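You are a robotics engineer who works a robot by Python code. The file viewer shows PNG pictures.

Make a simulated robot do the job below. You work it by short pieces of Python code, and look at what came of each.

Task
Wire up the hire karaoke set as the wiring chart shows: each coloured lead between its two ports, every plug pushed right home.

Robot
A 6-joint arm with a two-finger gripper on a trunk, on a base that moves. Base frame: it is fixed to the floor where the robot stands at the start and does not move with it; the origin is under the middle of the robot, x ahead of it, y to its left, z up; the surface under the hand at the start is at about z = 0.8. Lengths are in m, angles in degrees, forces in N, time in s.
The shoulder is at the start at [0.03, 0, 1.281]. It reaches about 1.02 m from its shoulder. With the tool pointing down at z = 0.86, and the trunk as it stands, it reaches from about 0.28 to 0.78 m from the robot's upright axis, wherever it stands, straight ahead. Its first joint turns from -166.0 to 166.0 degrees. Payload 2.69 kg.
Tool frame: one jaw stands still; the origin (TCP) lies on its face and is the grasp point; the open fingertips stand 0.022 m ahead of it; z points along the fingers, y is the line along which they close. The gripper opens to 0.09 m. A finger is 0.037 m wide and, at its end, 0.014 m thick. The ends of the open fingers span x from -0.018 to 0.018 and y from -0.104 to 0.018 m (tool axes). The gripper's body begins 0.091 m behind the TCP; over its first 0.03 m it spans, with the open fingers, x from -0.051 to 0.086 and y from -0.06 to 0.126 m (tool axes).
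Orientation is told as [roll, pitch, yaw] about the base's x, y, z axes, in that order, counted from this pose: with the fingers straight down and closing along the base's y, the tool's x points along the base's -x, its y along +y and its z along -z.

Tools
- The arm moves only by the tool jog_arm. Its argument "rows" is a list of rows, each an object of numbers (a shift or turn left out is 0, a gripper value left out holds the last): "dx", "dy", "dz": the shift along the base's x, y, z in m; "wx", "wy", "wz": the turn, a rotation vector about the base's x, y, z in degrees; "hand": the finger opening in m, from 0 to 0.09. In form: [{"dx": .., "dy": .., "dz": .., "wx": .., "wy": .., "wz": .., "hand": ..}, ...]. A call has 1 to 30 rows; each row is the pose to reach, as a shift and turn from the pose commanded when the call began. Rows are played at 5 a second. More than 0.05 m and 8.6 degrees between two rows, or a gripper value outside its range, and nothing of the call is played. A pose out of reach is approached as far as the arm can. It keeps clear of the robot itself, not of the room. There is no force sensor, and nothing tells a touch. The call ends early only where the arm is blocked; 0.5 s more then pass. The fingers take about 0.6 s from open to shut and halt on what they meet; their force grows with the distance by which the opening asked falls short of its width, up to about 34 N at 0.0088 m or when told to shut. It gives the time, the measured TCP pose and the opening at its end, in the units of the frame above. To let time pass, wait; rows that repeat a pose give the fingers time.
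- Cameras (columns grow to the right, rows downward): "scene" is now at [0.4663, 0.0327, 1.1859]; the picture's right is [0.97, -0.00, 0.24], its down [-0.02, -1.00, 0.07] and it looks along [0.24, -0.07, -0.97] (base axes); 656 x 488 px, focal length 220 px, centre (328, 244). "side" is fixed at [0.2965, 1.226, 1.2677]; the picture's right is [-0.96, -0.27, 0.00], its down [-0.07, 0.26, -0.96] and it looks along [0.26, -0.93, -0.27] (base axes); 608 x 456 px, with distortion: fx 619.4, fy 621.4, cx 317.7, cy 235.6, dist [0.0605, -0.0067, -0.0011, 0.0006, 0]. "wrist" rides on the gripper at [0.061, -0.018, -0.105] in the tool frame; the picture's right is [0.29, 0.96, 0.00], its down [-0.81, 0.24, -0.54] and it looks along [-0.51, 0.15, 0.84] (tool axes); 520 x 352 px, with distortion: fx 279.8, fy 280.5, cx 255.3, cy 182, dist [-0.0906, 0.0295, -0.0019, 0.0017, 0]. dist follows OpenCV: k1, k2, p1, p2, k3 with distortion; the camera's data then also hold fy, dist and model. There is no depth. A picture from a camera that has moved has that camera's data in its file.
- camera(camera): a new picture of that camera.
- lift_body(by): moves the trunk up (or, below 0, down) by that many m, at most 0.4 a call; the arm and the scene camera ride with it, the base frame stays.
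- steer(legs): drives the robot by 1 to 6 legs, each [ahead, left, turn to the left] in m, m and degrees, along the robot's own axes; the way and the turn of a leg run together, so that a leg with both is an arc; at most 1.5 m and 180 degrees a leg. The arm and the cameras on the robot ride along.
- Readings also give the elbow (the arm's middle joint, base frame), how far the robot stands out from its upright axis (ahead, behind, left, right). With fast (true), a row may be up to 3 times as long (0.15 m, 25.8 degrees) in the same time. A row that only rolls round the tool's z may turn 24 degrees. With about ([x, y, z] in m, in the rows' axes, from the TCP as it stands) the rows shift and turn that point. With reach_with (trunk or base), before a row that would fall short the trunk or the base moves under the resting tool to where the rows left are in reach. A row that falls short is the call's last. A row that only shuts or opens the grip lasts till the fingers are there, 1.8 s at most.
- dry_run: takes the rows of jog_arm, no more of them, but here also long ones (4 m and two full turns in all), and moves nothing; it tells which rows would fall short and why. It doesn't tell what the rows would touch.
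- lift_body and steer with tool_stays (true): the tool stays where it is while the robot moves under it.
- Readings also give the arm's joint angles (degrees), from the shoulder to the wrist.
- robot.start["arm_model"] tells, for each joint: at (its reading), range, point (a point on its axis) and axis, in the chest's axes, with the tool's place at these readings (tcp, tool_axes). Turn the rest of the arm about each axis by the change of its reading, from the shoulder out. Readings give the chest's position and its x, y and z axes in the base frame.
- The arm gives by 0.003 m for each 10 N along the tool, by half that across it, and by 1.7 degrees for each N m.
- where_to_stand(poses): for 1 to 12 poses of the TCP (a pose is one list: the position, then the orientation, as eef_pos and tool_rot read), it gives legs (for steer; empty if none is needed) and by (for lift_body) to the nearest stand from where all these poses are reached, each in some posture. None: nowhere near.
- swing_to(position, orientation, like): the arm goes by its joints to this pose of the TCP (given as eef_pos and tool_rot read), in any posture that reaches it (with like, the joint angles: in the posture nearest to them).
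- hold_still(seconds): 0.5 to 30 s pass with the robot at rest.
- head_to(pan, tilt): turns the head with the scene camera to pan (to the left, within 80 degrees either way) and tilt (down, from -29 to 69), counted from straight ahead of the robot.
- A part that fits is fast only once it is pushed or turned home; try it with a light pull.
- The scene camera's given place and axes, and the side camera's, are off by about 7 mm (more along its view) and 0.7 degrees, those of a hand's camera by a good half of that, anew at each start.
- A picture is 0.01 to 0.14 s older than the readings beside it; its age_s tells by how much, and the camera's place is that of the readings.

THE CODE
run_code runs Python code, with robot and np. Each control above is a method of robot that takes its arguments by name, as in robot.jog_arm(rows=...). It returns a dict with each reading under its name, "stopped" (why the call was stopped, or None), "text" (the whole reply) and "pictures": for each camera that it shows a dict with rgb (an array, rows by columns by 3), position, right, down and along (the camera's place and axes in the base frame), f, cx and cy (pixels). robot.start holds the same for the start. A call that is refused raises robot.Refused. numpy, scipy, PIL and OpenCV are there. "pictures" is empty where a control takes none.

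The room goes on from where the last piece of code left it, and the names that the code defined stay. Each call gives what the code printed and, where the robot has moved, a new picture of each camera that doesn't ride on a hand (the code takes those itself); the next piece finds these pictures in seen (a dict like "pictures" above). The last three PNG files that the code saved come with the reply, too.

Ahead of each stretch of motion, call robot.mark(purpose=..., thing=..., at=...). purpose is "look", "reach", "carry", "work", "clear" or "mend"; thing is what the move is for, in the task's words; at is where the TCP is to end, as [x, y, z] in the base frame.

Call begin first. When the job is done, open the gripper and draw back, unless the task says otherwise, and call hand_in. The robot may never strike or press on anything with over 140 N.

Request:
begin()

```text
The code runs in /workdir/runs/start0.
clock: 0.0
eef_pos: [0.4429, -0.0754, 1.1203]
tool_rot: [0.0, 0.1, 0.0]
width: 0.0899
joint angles: [10.4, 19.9, 0.0, 126.5, 0.0, 33.5, -10.4]
elbow: [0.2028, -0.0318, 1.6508]
trunk travel left (down, up): [-0.35, 0.19]
robot x, y, heading: [0.0007, 0.0009, 0.1]
stands out: [0.506, 0.27, 0.27, 0.27]
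chest position: [0.0025, 0.0005, 1.2802]
chest axes: [[1.0, 0.0, -0.0025], [0.0, 1.0, 0.0004], [0.0025, -0.0004, 1.0]]
head pan, tilt: [-14.1, 4.2]
at 0 s; pictures: scene, side
```

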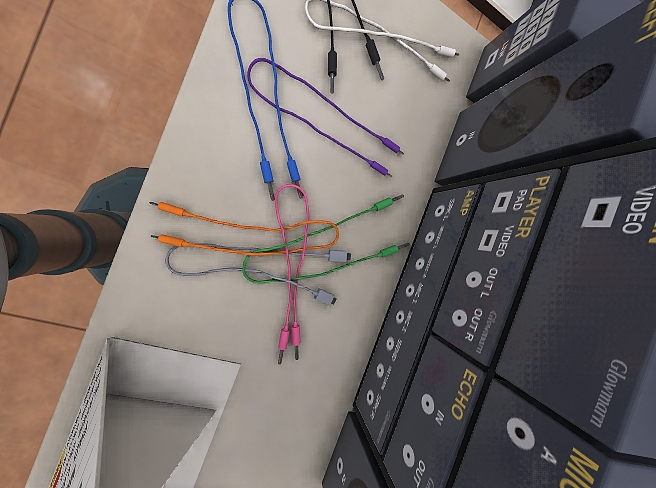

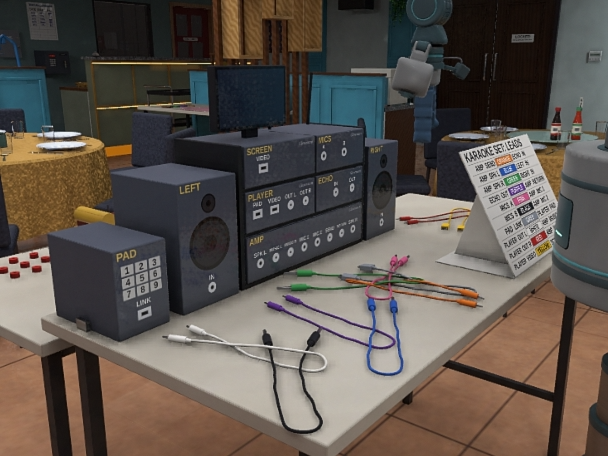

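```python
import os, json
from PIL import Image
print(os.getcwd(), os.listdir('.'))
s=robot.start
for k,v in s.items():
    if k=='pictures':
        for c,p in v.items():
            print(c,{kk:(vv if kk!='rgb' else vv.shape) for kk,vv in p.items()})
    else: print(k,v)
print([m for m in dir(robot) if not m.startswith('_')])
im=Image.fromarray(s['pictures']['side']['rgb'])
im.crop((440,120,580,290)).resize((980,1190),Image.LANCZOS).save('chart.png')
im.crop((30,110,420,350)).resize((1560,960),Image.LANCZOS).save('set.png')
r=robot.camera(camera='wrist')
Image.fromarray(r['pictures']['wrist']['rgb']).resize((1040,704),Image.LANCZOS).save('w.png')
print({kk:(vv if kk!='rgb' else vv.shape) for kk,vv in r['pictures']['wrist'].items()})
```

```text
/workdir/runs/start0 ['now.json', '.link', '.new', '.mark', '.shown', 'printed.txt', 'pics']
stopped None
text clock: 0.0
eef_pos: [0.4429, -0.0754, 1.1203]
tool_rot: [0.0, 0.1, 0.0]
width: 0.0899
joint angles: [10.4, 19.9, 0.0, 126.5, 0.0, 33.5, -10.4]
elbow: [0.2028, -0.0318, 1.6508]
trunk travel left (down, up): [-0.35, 0.19]
robot x, y, heading: [0.0007, 0.0009, 0.1]
stands out: [0.506, 0.27, 0.27, 0.27]
chest position: [0.0025, 0.0005, 1.2802]
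chest axes: [[1.0, 0.0, -0.0025], [0.0, 1.0, 0.0004], [0.0025, -0.0004, 1.0]]
head pan, tilt: [-14.1, 4.2]
clock 0.0
eef_pos [0.4429, -0.0754, 1.1203]
tool_rot [0.0, 0.1, 0.0]
width 0.0899
joint angles [10.4, 19.9, 0.0, 126.5, 0.0, 33.5, -10.4]
elbow [0.2028, -0.0318, 1.6508]
trunk travel left (down, up) [-0.35, 0.19]
robot x, y, heading [0.0007, 0.0009, 0.1]
stands out [0.506, 0.27, 0.27, 0.27]
chest position [0.0025, 0.0005, 1.2802]
chest axes [[1.0, 0.0, -0.0025], [0.0, 1.0, 0.0004], [0.0025, -0.0004, 1.0]]
head pan, tilt [-14.1, 4.2]
scene {'position': array([0.4663, 0.0327, 1.1859]), 'right': array([ 9.701e-01, -1.000e-04,  2.428e-01]), 'down': array([-0.0176, -0.9974,  0.0701]), 'along': array([ 0.2421, -0.0723, -0.9676]), 'f': 219.8, 'cx': 328.0, 'cy': 244.0, 'age_s': 0.047, 'rgb': (488, 656, 3)}
wrist {'position': array([ 0.3796, -0.0935,  1.2257]), 'right': array([-0.2887,  0.9574,  0.0014]), 'down': array([0.8093, 0.2432, 0.5347]), 'along': array([ 0.5116,  0.1555, -0.8451]), 'f': 279.8, 'cx': 255.3, 'cy': 182.0, 'fy': 280.5, 'dist': array([-0.0906,  0.0295, -0.0019,  0.0017,  0.    ]), 'model': 'radial', 'age_s': 0.032, 'rgb': (352, 520, 3)}
side {'position': array([0.2965, 1.226 , 1.2677]), 'right': array([-0.9618, -0.2739,  0.    ]), 'down': array([-0.0747,  0.2624, -0.9621]), 'along': array([ 0.2635, -0.9253, -0.2728]), 'f': 619.4, 'cx': 317.7, 'cy': 235.6, 'fy': 621.4, 'dist': array([ 0.0605, -0.0067, -0.0011,  0.0006,  0.    ]), 'model': 'radial', 'age_s': 0.053, 'rgb': (456, 608, 3)}
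arm_model {'at': [10.35, 19.92, 0.0, 126.47, 0.02, 33.53, -10.37], 'range': [[-164.0, 164.0], [-84.0, 118.0], [0.0, 0.0], [2.0, 147.0], [-164.0, 164.0], [-115.0, 115.0], [-172.0, 172.0]], 'point': [[0.0273, 0.0004, -0.1724], [0.0268, 0.0005, 0.0007], [0.0674, -0.0069, 0.1152], [0.1985, -0.0309, 0.369], [0.2963, -0.0487, 0.2914], [0.4354, -0.0741, 0.0797], [0.4357, -0.0742, 0.0097]], 'axis': [[0.0025, -0.0004, -1.0], [0.1797, 0.9837, 0.0001], [0.0, 0.0, 0.0], [0.1797, 0.9837, 0.0001], [0.5465, -0.0998, -0.8315], [0.18, 0.9837, 0.0003], [0.0039, -0.0004, -1.0]], 'slides': [False, False, False, False, False, False, False], 'tcp': [0.4363, -0.0742, -0.1583], 'tool_axes': [[-1.0, 0.0, -0.0039], [0.0, 1.0, -0.0004], [0.0039, -0.0004, -1.0]]}
['Refused', 'start']
{'position': array([ 0.3796, -0.0935,  1.2257]), 'right': array([-0.2887,  0.9574,  0.0014]), 'down': array([0.8093, 0.2432, 0.5347]), 'along': array([ 0.5116,  0.1555, -0.8451]), 'f': 279.8, 'cx': 255.3, 'cy': 182.0, 'fy': 280.5, 'dist': array([-0.0906,  0.0295, -0.0019,  0.0017,  0.    ]), 'model': 'radial', 'age_s': 0.032, 'rgb': (352, 520, 3)}
at 0 s; pictures: chart.png, set.png, w.png
```

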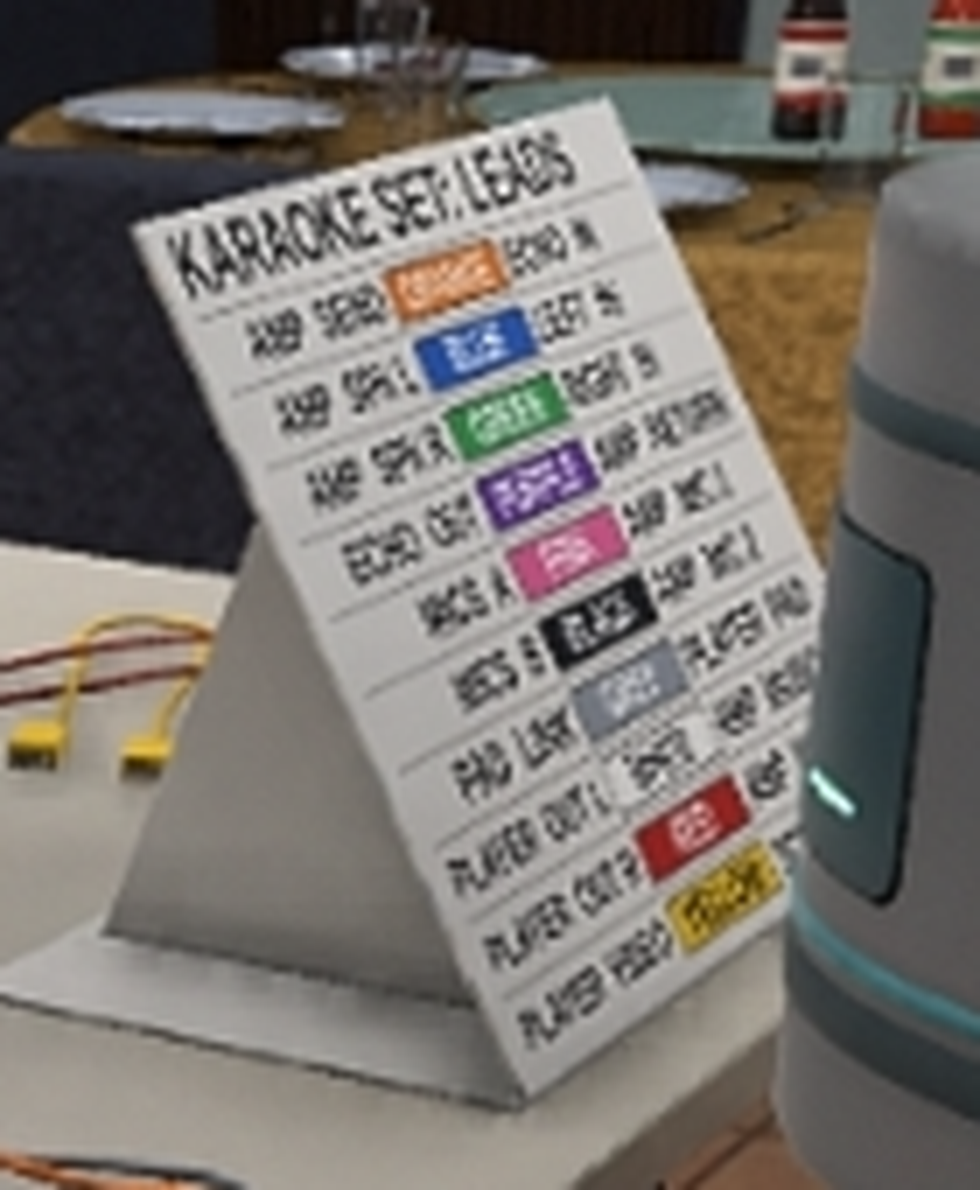

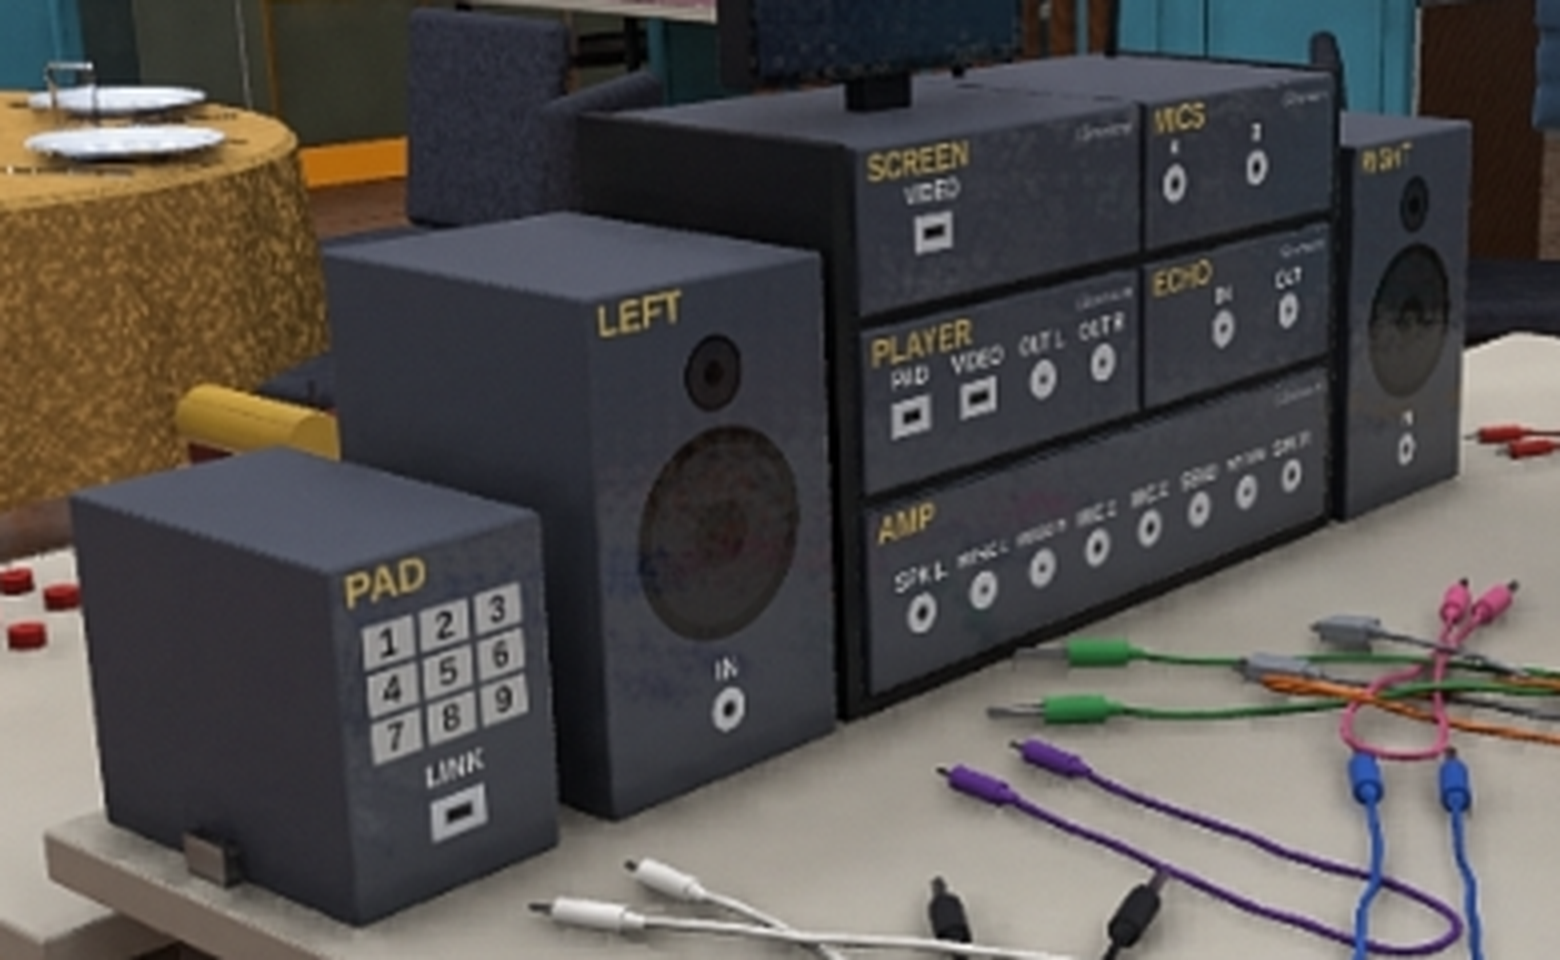

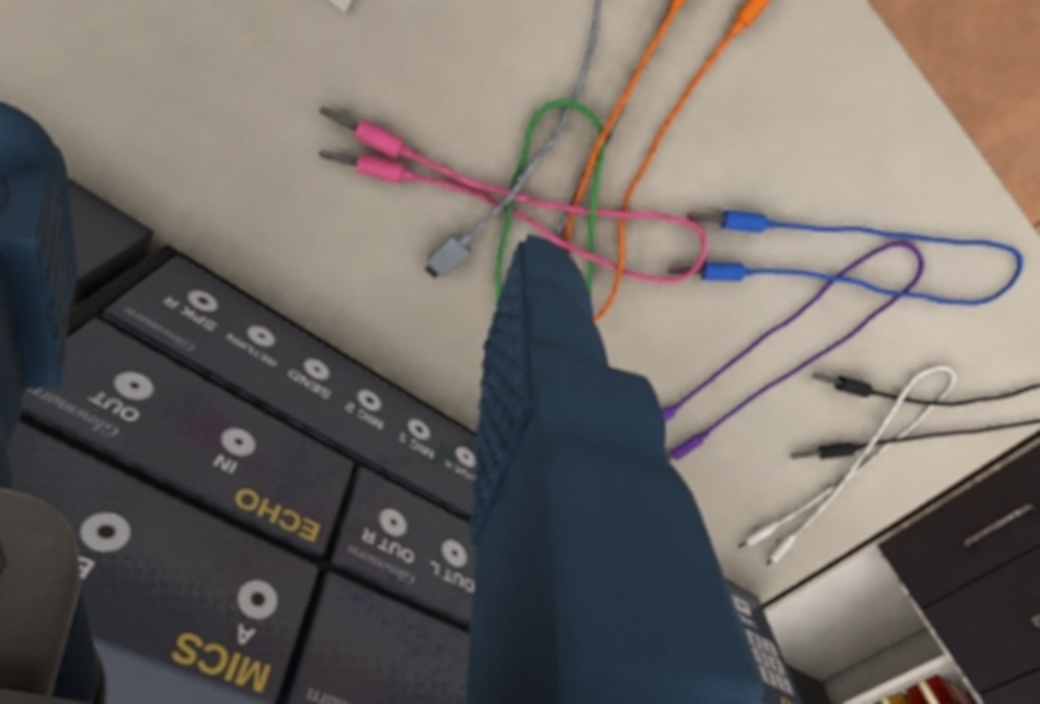

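```python
im=Image.fromarray(s['pictures']['side']['rgb'])
im.crop((360,0,608,240)).resize((1240,1200),Image.LANCZOS).save('a.png')
Image.fromarray(s['pictures']['scene']['rgb']).resize((1640,1220),Image.LANCZOS).save('b.png')
im.crop((140,190,520,450)).resize((1520,1040),Image.LANCZOS).save('c.png')
print(open('now.json').read()[:1500]); print(os.listdir('pics'))
```

```text
{"scene": "pics/001_scene", "side": "pics/001_side"}
['001_scene.png', '000_scene.png', '000_wrist.json', '000_scene.json', '001_side.png', '001_side.json', '000_wrist.png', '002_wrist.png', '002_wrist.json', '000_side.json', '001_scene.json', '000_side.png']
at 0 s; pictures: a.png, b.png, c.png
```

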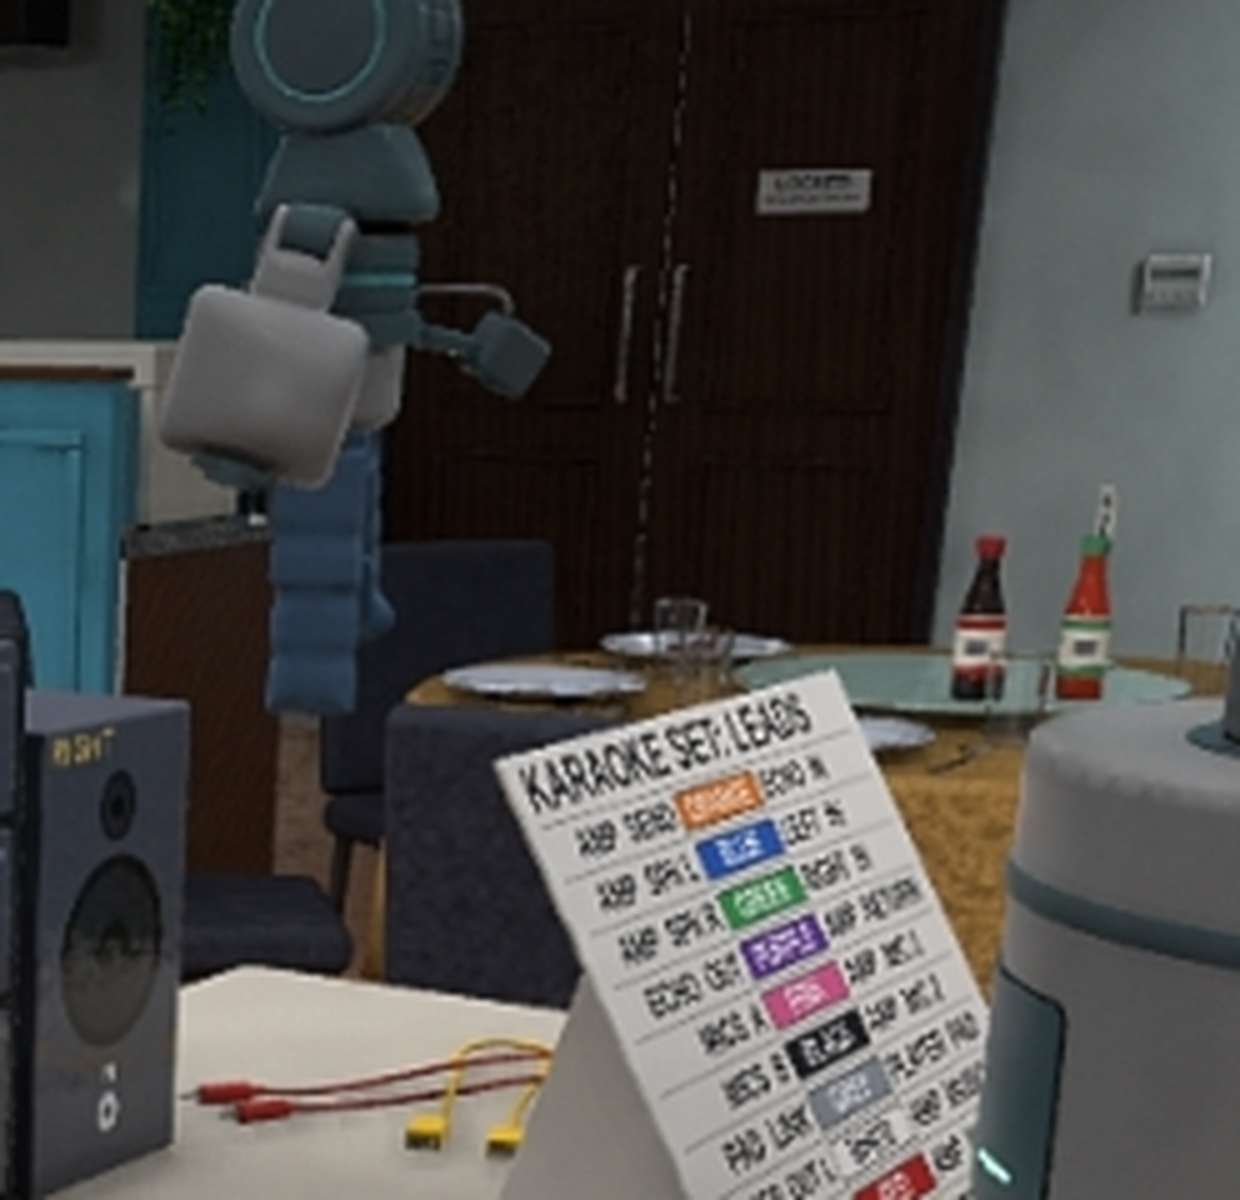

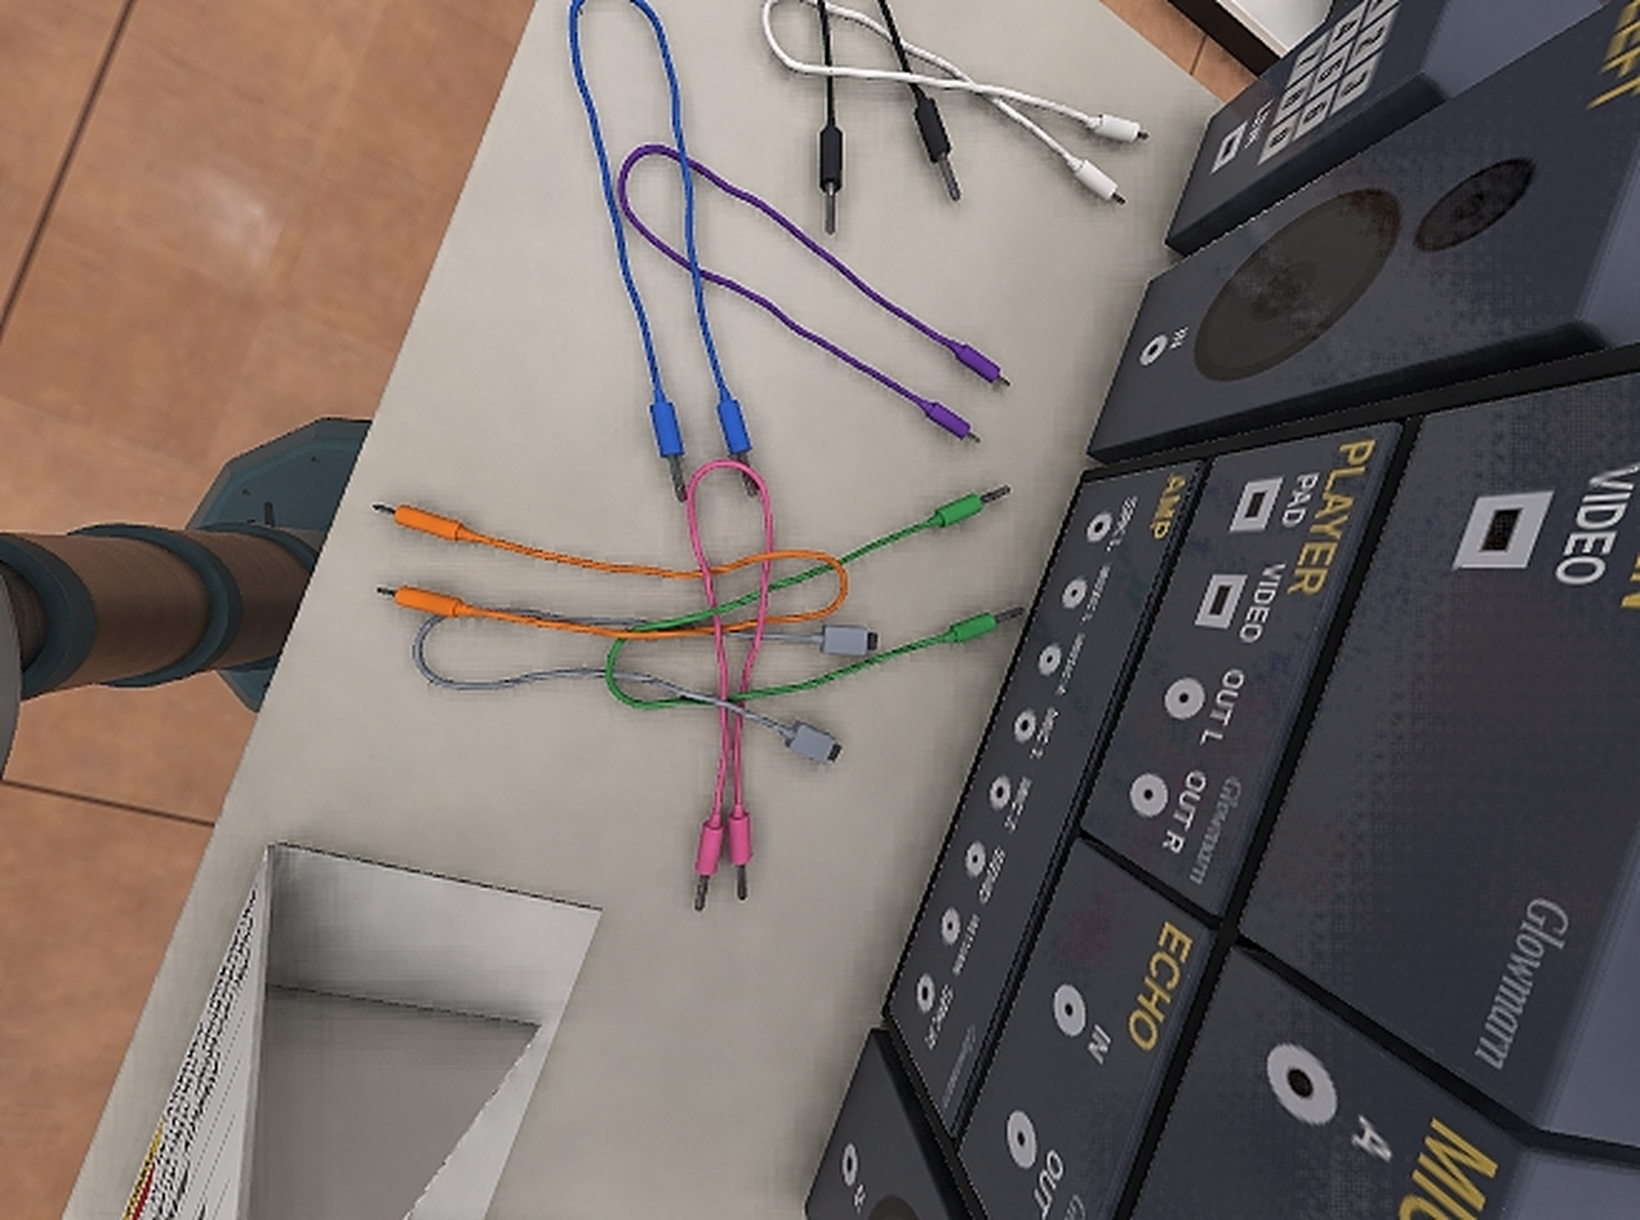

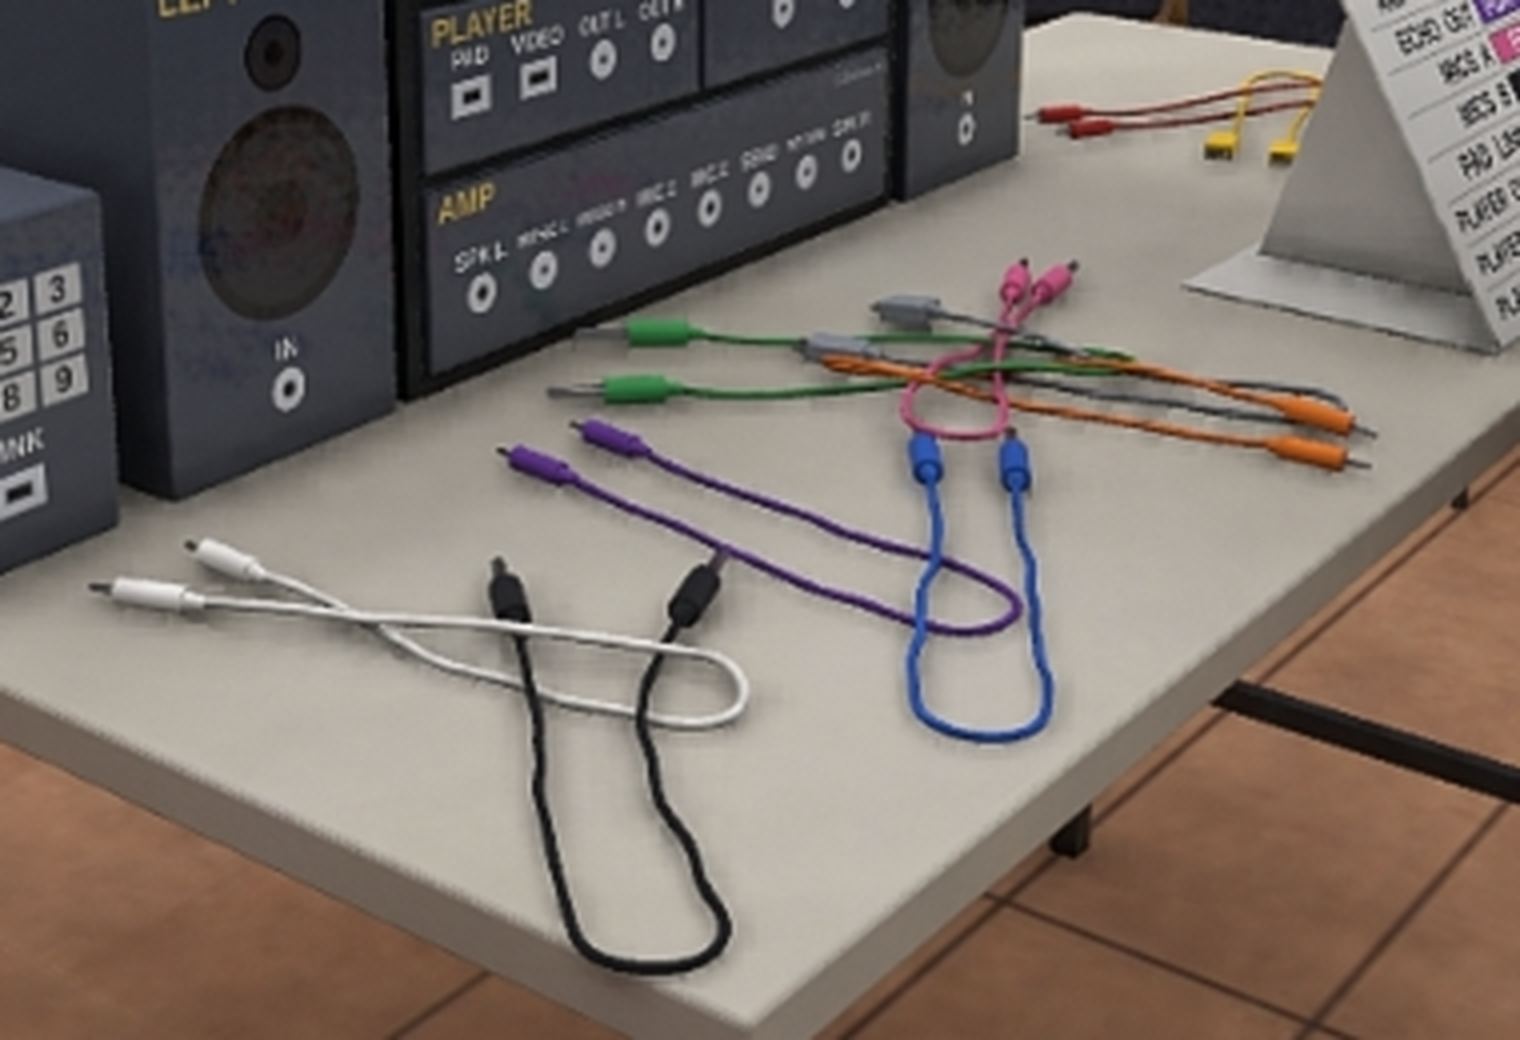

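```python
import cv2, pickle
from scipy.spatial.transform import Rotation as Rot
from scipy.optimize import least_squares
np.set_printoptions(precision=4,suppress=True,linewidth=150)
R0=np.diag([-1.,1,-1])
def Rtool(rpy): return Rot.from_euler('xyz',rpy,degrees=True).as_matrix()@R0
def camR(p): 
    M=np.stack([p['right'],p['down'],p['along']],1); U,_,Vt=np.linalg.svd(M); return U@Vt
def Kd(p):
    K=np.array([[p['f'],0,p['cx']],[0,p.get('fy',p['f']),p['cy']],[0,0,1.]]); d=np.array(p.get('dist',np.zeros(5)),float); return K,d
def ray(p,uv):
    K,d=Kd(p); n=cv2.undistortPoints(np.array(uv,float).reshape(-1,1,2),K,d).reshape(-1,2)
    v=np.c_[n,np.ones(len(n))]@camR(p).T
    return v/np.linalg.norm(v,axis=1,keepdims=True)
def proj(p,X):
    K,d=Kd(p); Xc=(np.array(X,float).reshape(-1,3)-p['position'])@camR(p)
    x=Xc[:,0]/Xc[:,2]; y=Xc[:,1]/Xc[:,2]; r2=x*x+y*y
    k=1+d[0]*r2+d[1]*r2*r2+d[4]*r2**3
    xd=x*k+2*d[2]*x*y+d[3]*(r2+2*x*x); yd=y*k+d[2]*(r2+2*y*y)+2*d[3]*x*y
    return np.c_[K[0,0]*xd+K[0,2],K[1,1]*yd+K[1,2]]
def tri(obs):
    A=np.zeros((3,3));b=np.zeros(3)
    for p,uv in obs:
        v=ray(p,uv)[0]; M=np.eye(3)-np.outer(v,v); A+=M; b+=M@p['position']
    X=np.linalg.solve(A,b)
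    return X,[np.round(proj(p,X)[0]-uv,1) for p,uv in obs]
def onz(p,uv,z):
    v=ray(p,uv); t=(z-p['position'][2])/v[:,2]; return p['position']+v*t[:,None]
P=s['pictures']
sc={'SPKL':(1099,527),'MUSL':(1074,593),'MUSR':(1049,659),'MIC1':(1025,725),'MIC2':(1000,792),'SEND':(975,859),'RET':(950,926),'SPKR':(925,994),
'PPAD':(1256,505),'PVID':(1220,600),'OUTL':(1184,697),'OUTR':(1148,794),'EIN':(1070,1010),'EOUT':(1021,1138),'SVID':(1502,530),'MA':(1300,1082),'LIN':(1153,349),'RIN':(850,1165),'LINK':(1229,150)}
sd={'SPKL':(921,612),'MUSL':(983,589),'MUSR':(1042,567),'MIC1':(1097,547),'MIC2':(1149,527),'SEND':(1199,509),'RET':(1246,492),'SPKR':(1291,475),
'PPAD':(910,416),'PVID':(978,397),'OUTL':(1042,379),'OUTR':(1102,362),'EIN':(1223,328),'EOUT':(1288,310),'SVID':(933,232),'MA':(1174,183),'MB':(1256,166),'LIN':(729,708),'RIN':(1406,449),'LINK':(458,812)}
rough={}
for k in sc:
    a=np.array(sc[k])/2.5-0.5; b=np.array(sd[k])/4+np.array([30,110])-0.5
    X,e=tri([(P['scene'],a),(P['side'],b)]); rough[k]=X; print(k,X,e)
for nm,uv in dict(red1=(225,1092),red2=(262,1108),y1=(425,1135),y2=(505,1140),ytop=(500,1042),tcorner=(240,967)).items():
    print(nm,onz(P['side'],np.array(uv)/5+[360,0],0.806))
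for nm,uv in dict(chartA=(275,845),chartB=(602,910),e1=(535,0),e2=(65,1215),pink1=(708,848),pink2=(740,838),or1=(425,520),or2=(425,600),gr1=(960,512),gr2=(972,628),bl1=(667,428),bl2=(735,426),pu1=(980,365),pu2=(950,420),bk1=(830,160),bk2=(932,130),w1=(1118,127),w2=(1098,180),g1=(845,640),g2=(812,742)).items():
    print(nm,onz(P['scene'],np.array(uv)/2.5,0.806))
print('chart top',tri([(P['scene'],(np.array([268,987])/2.5)),(P['side'],np.array([105,935])/7+[440,120])]))
print('chart corner',tri([(P['scene'],(np.array([602,910])/2.5)),(P['side'],np.array([1183,286])/4+[140,190])]))
```

```text
SPKL [0.753  0.0641 0.8552] [array([ 1.2, -0.1]), array([0.7, 0.6])]
MUSL [0.7347 0.0177 0.855 ] [array([ 1.4, -0.1]), array([0.8, 0.7])]
MUSR [ 0.7161 -0.0284  0.8553] [array([ 1.5, -0. ]), array([0.9, 0.6])]
MIC1 [ 0.6982 -0.0743  0.8552] [array([1.4, 0. ]), array([0.8, 0.6])]
MIC2 [ 0.68   -0.1205  0.8555] [array([1.5, 0. ]), array([0.9, 0.6])]
SEND [ 0.6617 -0.1665  0.8554] [array([1.5, 0. ]), array([0.9, 0.5])]
RET [ 0.6436 -0.2122  0.8553] [array([1.5, 0. ]), array([0.9, 0.4])]
SPKR [ 0.6254 -0.2579  0.8558] [array([ 1.5, -0. ]), array([1. , 0.4])]
PPAD [0.7557 0.0671 0.9621] [array([ 1.3, -0.1]), array([0.4, 0.5])]
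PVID [0.736 0.018 0.962] [array([ 1.5, -0. ]), array([0.5, 0.6])]
OUTL [ 0.7165 -0.0317  0.9618] [array([1.7, 0.1]), array([0.6, 0.6])]
OUTR [ 0.697  -0.0811  0.9618] [array([1.9, 0.2]), array([0.6, 0.7])]
EIN [ 0.654  -0.1888  0.9624] [array([1.7, 0.4]), array([0.7, 0.5])]
EOUT [ 0.6279 -0.2512  0.9627] [array([2. , 0.4]), array([0.8, 0.5])]
SVID [0.7486 0.0473 1.0546] [array([ 1.4, -0.1]), array([0.2, 0.4])]
MA [ 0.6731 -0.145   1.0541] [array([3.2, 1.4]), array([0.5, 0.8])]
LIN [0.8029 0.1948 0.8439] [array([ 0.8, -0.2]), array([0.5, 0.5])]
RIN [ 0.5742 -0.3814  0.8462] [array([ 1.2, -0.3]), array([0.8, 0.1])]
LINK [0.8619 0.3423 0.8438] [array([ 0.3, -0.1]), array([0.2, 0.2])]
red1 [[ 0.5407 -0.5948  0.806 ]]
red2 [[ 0.5141 -0.5624  0.806 ]]
y1 [[ 0.4165 -0.526   0.806 ]]
y2 [[ 0.372  -0.5272  0.806 ]]
ytop [[ 0.3897 -0.7723  0.806 ]]
tcorner [[ 0.5825 -0.9597  0.806 ]]
chartA [[ 0.2317 -0.1281  0.806 ]]
chartB [[ 0.4099 -0.1958  0.806 ]]
e1 [[0.388  0.3684 0.806 ]]
e2 [[ 0.1217 -0.3306  0.806 ]]
pink1 [[ 0.4805 -0.1615  0.806 ]]
pink2 [[ 0.5028 -0.1569  0.806 ]]
or1 [[0.3173 0.0627 0.806 ]]
or2 [[0.3152 0.0147 0.806 ]]
gr1 [[0.67   0.0764 0.806 ]]
gr2 [[ 0.682  -0.0117  0.806 ]]
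bl1 [[0.4584 0.1253 0.806 ]]
bl2 [[0.5025 0.1294 0.806 ]]
pu1 [[0.6842 0.1851 0.806 ]]
pu2 [[0.6605 0.1435 0.806 ]]
bk1 [[0.5684 0.3098 0.806 ]]
bk2 [[0.6429 0.3426 0.806 ]]
w1 [[0.798  0.3732 0.806 ]]
w2 [[0.7816 0.3318 0.806 ]]
g1 [[ 0.5801 -0.0178  0.806 ]]
g2 [[ 0.5554 -0.0915  0.806 ]]
chart top (array([ 0.328 , -0.1333,  0.8835]), [array([ 52.5, -31.8]), array([ 17.9, -13.2])])
chart corner (array([ 0.4103, -0.1946,  0.8079]), [array([ 0.1, -0. ]), array([ 0.1, -0. ])])
at 0 s; pictures: none, as the robot has not moved
```

```python
robot.mark(purpose="look",thing="leads and wiring chart",at=[0.4429,-0.0754,1.1203])
r=robot.head_to(pan=-8,tilt=24)
print(r['text'])
a=robot.camera(camera='scene'); p=a['pictures']['scene']
print({k:v for k,v in p.items() if k!='rgb'})
Rt=Rtool(a['tool_rot']); print('cam in tool',Rt.T@(p['position']-a['eef_pos'])); print(Rt.T@camR(p))
Image.fromarray(p['rgb']).resize((1640,1220),Image.LANCZOS).save('b.png')
print(a.keys())
```

```text
clock: 1.2
eef_pos: [0.4431, -0.0758, 1.1202]
tool_rot: [0.0, 0.1, 0.0]
width: 0.0899
joint angles: [10.4, 20.0, 0.0, 126.4, 0.0, 33.6, -10.5]
elbow: [0.2028, -0.0318, 1.6508]
trunk travel left (down, up): [-0.35, 0.19]
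robot x, y, heading: [0.0007, 0.0009, 0.1]
stands out: [0.499, 0.27, 0.27, 0.27]
chest position: [0.0026, 0.0005, 1.2802]
chest axes: [[1.0, 0.0, -0.0025], [0.0, 1.0, 0.0004], [0.0025, -0.0004, 1.0]]
head pan, tilt: [-8.0, 23.9]
{'position': array([ 0.4561, -0.0026,  1.1836]), 'right': array([ 0.9906, -0.0001,  0.137 ]), 'down': array([-0.0555, -0.9143,  0.4013]), 'along': array([ 0.1252, -0.4051, -0.9057]), 'f': 219.8, 'cx': 328.0, 'cy': 244.0, 'age_s': 0.043}
Traceback (most recent call last):
  File "code4", line 7, in <module>
    Rt=Rtool(a['tool_rot']); print('cam in tool',Rt.T@(p['position']-a['eef_pos'])); print(Rt.T@camR(p))
             ~^^^^^^^^^^^^
KeyError: 'tool_rot'
at 1 s; pictures: scene, side
```

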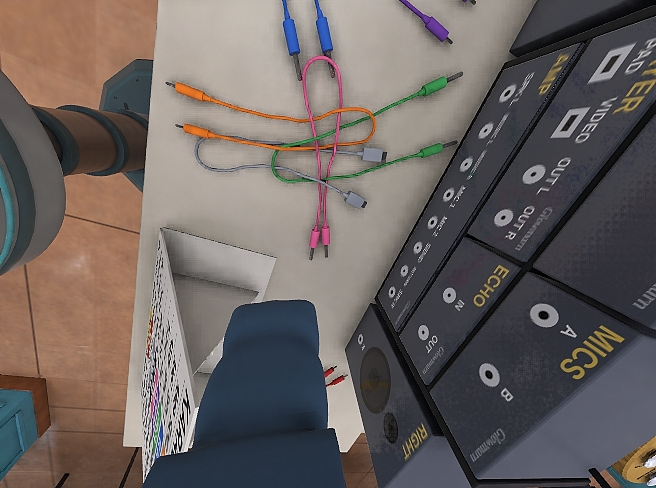

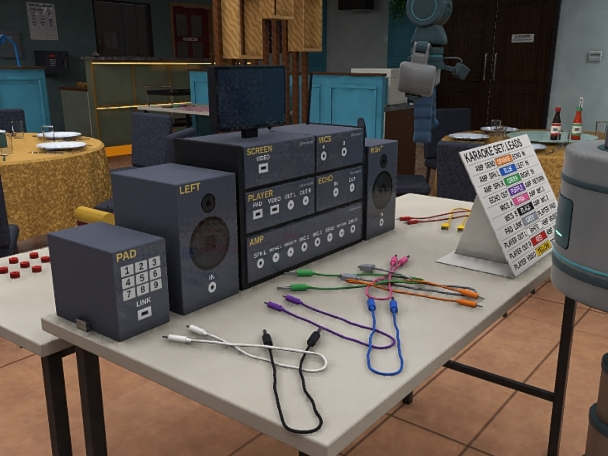

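```python
print(a.keys()); print(a['text'])
print(r.keys())
Rt=Rtool(r['tool_rot']); print('cam in tool',Rt.T@(p['position']-r['eef_pos'])); print(Rt.T@camR(p))
Image.fromarray(p['rgb']).resize((1640,1220),Image.LANCZOS).save('b.png')
print(open('pics/'+sorted(f for f in os.listdir('pics') if f.endswith('scene.json'))[-1]).read())
print(r['eef_pos'],type(r['eef_pos']), repr(r['tool_rot']))
```

```text
dict_keys(['stopped', 'text', 'taken', 'pictures'])
taken
dict_keys(['stopped', 'text', 'clock', 'eef_pos', 'tool_rot', 'width', 'joint angles', 'elbow', 'trunk travel left (down, up)', 'robot x, y, heading', 'stands out', 'chest position', 'chest axes', 'head pan, tilt', 'pictures'])
cam in tool [-0.0129  0.0732 -0.0634]
[[-0.9903  0.0562 -0.1268]
 [-0.0001 -0.9143 -0.4051]
 [-0.1387 -0.4012  0.9054]]
{"position": [0.4561, -0.0026, 1.1836], "right": [0.9906, -0.0001, 0.137], "down": [-0.0555, -0.9143, 0.4013], "along": [0.1252, -0.4051, -0.9057], "f": 219.8, "cx": 328.0, "cy": 244.0, "age_s": 0.043}
[0.4431, -0.0758, 1.1202] <class 'list'> [0.0, 0.1, 0.0]
at 1 s; pictures: b.png
```

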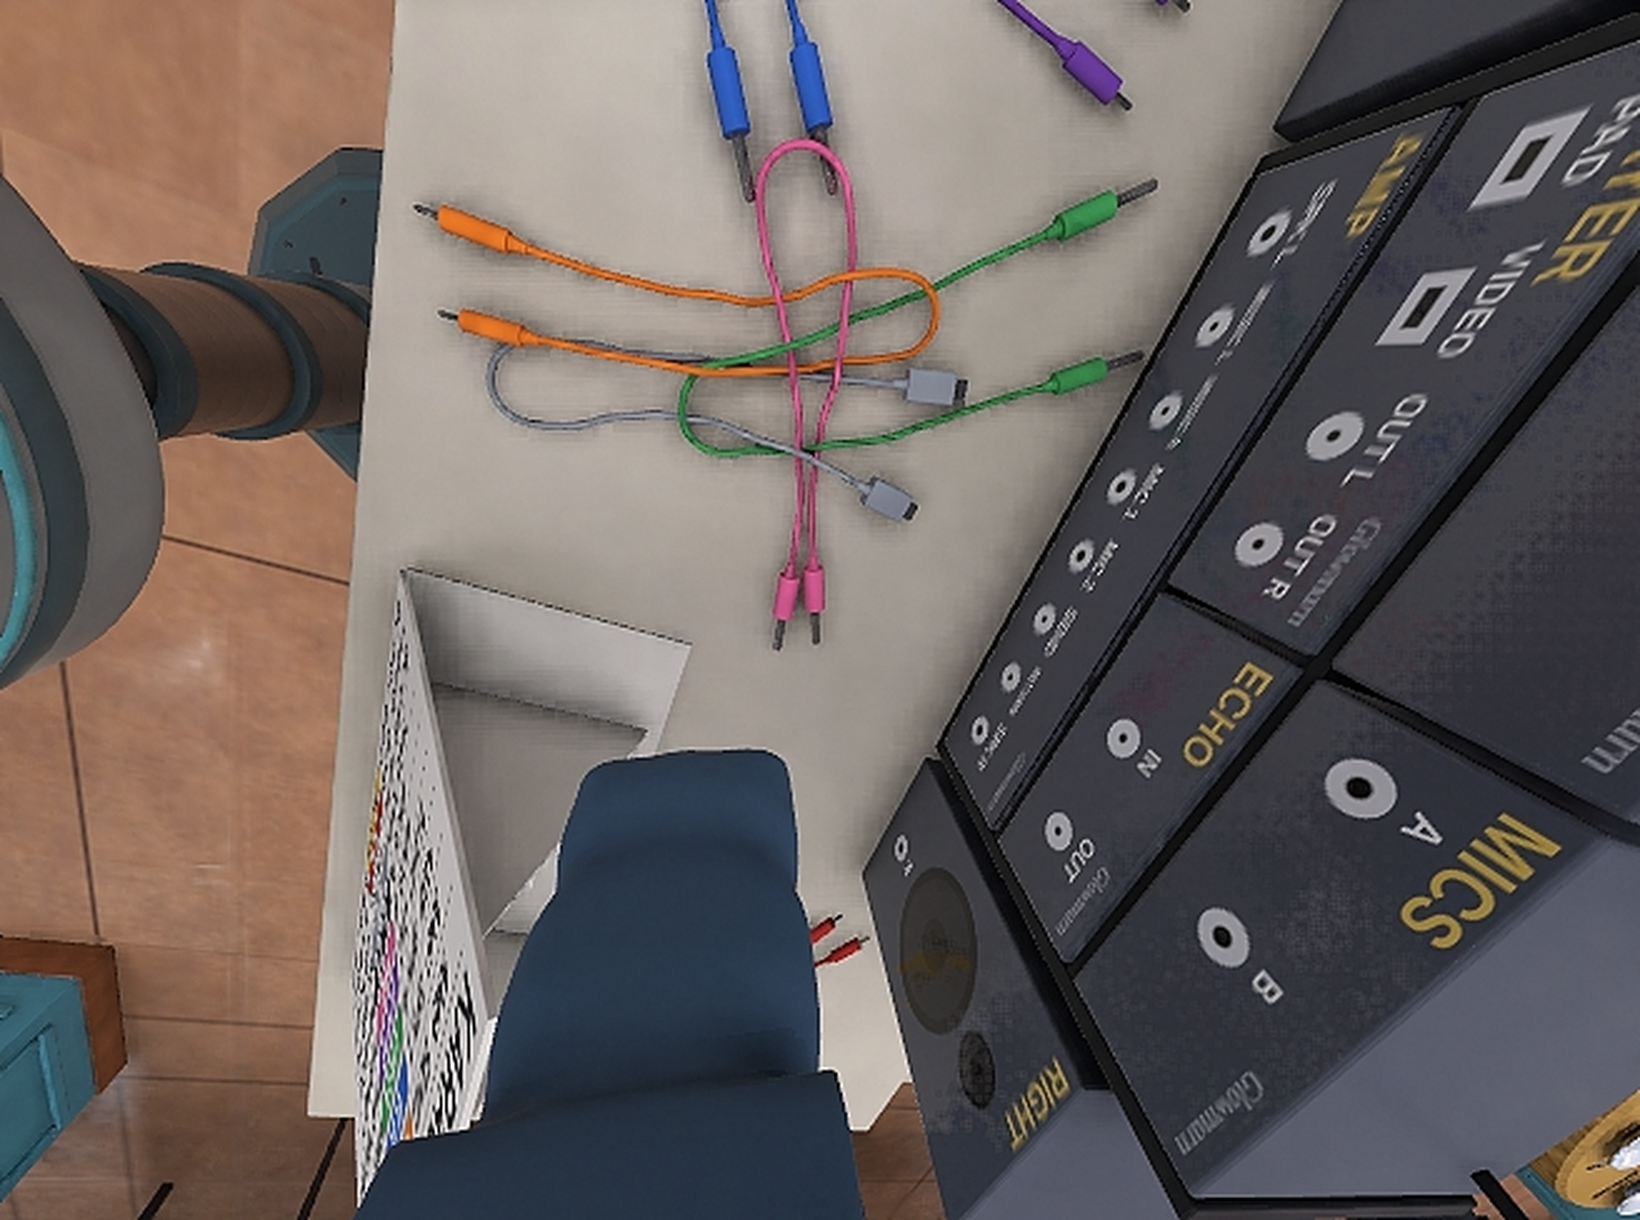

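```python
from scipy import ndimage as ndi
PSI=np.radians(-21.6)
RW=Rot.from_euler('z',PSI).as_matrix()   # work frame u,v,z -> base
def toW(X): return np.asarray(X,float)@RW
def toB(X): return np.asarray(X,float)@RW.T
DEL={'scene':np.zeros(6),'wrist':np.zeros(6),'side':np.zeros(6)}
def cor(p,d=None):
    d=DEL[p['cam']] if d is None else d
    R=camR(p); q=dict(p); R2=R@Rot.from_rotvec(d[3:]).as_matrix()
    q['position']=p['position']+R@d[:3]; q['right'],q['down'],q['along']=R2.T
    return q
VIEWS=[]; STATE=r
def addview(pics,st,tag):
    v={'tag':tag,'pos':np.array(st['eef_pos']),'R':Rtool(st['tool_rot']),'width':st['width'],'pics':{},'obs':{}}
    for c,p in pics.items():
        p=dict(p); p['cam']=c; v['pics'][c]=p
    VIEWS.append(v); return v
def grab(c,n=1):
    ps=[robot.camera(camera=c)['pictures'][c] for i in range(n)]
    p=dict(ps[-1]); p['rgb']=np.mean([q['rgb'].astype(np.float32) for q in ps],0).round().astype(np.uint8); return p
def snap(tag,cams=('scene','wrist','side'),n=1):
    return addview({c:grab(c,n) for c in cams},STATE,tag)
def rect(p,O,ex,ey,w,h,res):
    # picture of the plane O+a*ex+b*ey, a in [-w/2,w/2] (cols), b in [-h/2,h/2] (rows)
    nx=int(round(w/res))|1; ny=int(round(h/res))|1
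    A,B=np.meshgrid((np.arange(nx)-nx//2)*res,(np.arange(ny)-ny//2)*res)
    X=np.asarray(O)+A[...,None]*ex+B[...,None]*ey; X=X.reshape(-1,3)
    uv=proj(p,X); Xc=(X-p['position'])@camR(p)
    bad=(Xc[:,2]<0.01)|(np.hypot(Xc[:,0],Xc[:,1])/np.maximum(Xc[:,2],1e-6)>(2.2 if p['cam']=='scene' else 1.35)); uv[bad]=-100
    uv=uv.reshape(ny,nx,2).astype(np.float32)
    return cv2.remap(p['rgb'],uv[...,0],uv[...,1],cv2.INTER_CUBIC,borderValue=0)
EU,EV,EZ=RW.T
v0=addview(s['pictures'],s,'start'); v1=snap('head')
im=[rect(cor(v['pics'][c]),toB([0.677,0.22,0.95]),-EV,-EZ,0.95,0.33,0.0006) for v,c in[(v0,'scene'),(v1,'scene'),(v0,'wrist')]]
Image.fromarray(np.vstack(im)).save('a.png')
Image.fromarray(rect(cor(v0['pics']['scene']),toB([0.47,0.3,0.807]),-EV,-EU,0.8,0.5,0.0005)).save('b.png')
for k,X in rough.items(): print(k,toW(X))
# are two pictures at rest alike?
a1=grab('scene')['rgb'].astype(float);a2=grab('scene')['rgb'].astype(float); print(np.std(a1-a2))
a1=grab('wrist')['rgb'].astype(float);a2=grab('wrist')['rgb'].astype(float); print(np.std(a1-a2))
```

```text
SPKL [0.6766 0.3368 0.8552]
MUSL [0.6766 0.2869 0.855 ]
MUSR [0.6763 0.2372 0.8553]
MIC1 [0.6765 0.1879 0.8552]
MIC2 [0.6766 0.1383 0.8555]
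SEND [0.6765 0.0888 0.8554]
RET [0.6765 0.0396 0.8553]
SPKR [ 0.6764 -0.0095  0.8558]
PPAD [0.678  0.3406 0.9621]
PVID [0.6777 0.2877 0.962 ]
OUTL [0.6779 0.2343 0.9618]
OUTR [0.6779 0.1812 0.9618]
EIN [0.6776 0.0652 0.9624]
EOUT [ 0.6763 -0.0024  0.9627]
SVID [0.6786 0.3196 1.0546]
MA [0.6792 0.113  1.0541]
LIN [0.6748 0.4767 0.8439]
RIN [ 0.6743 -0.1432  0.8462]
LINK [0.6754 0.6355 0.8438]
1.0816828427313196
6.393584292085691
at 1 s; pictures: a.png, b.png
```

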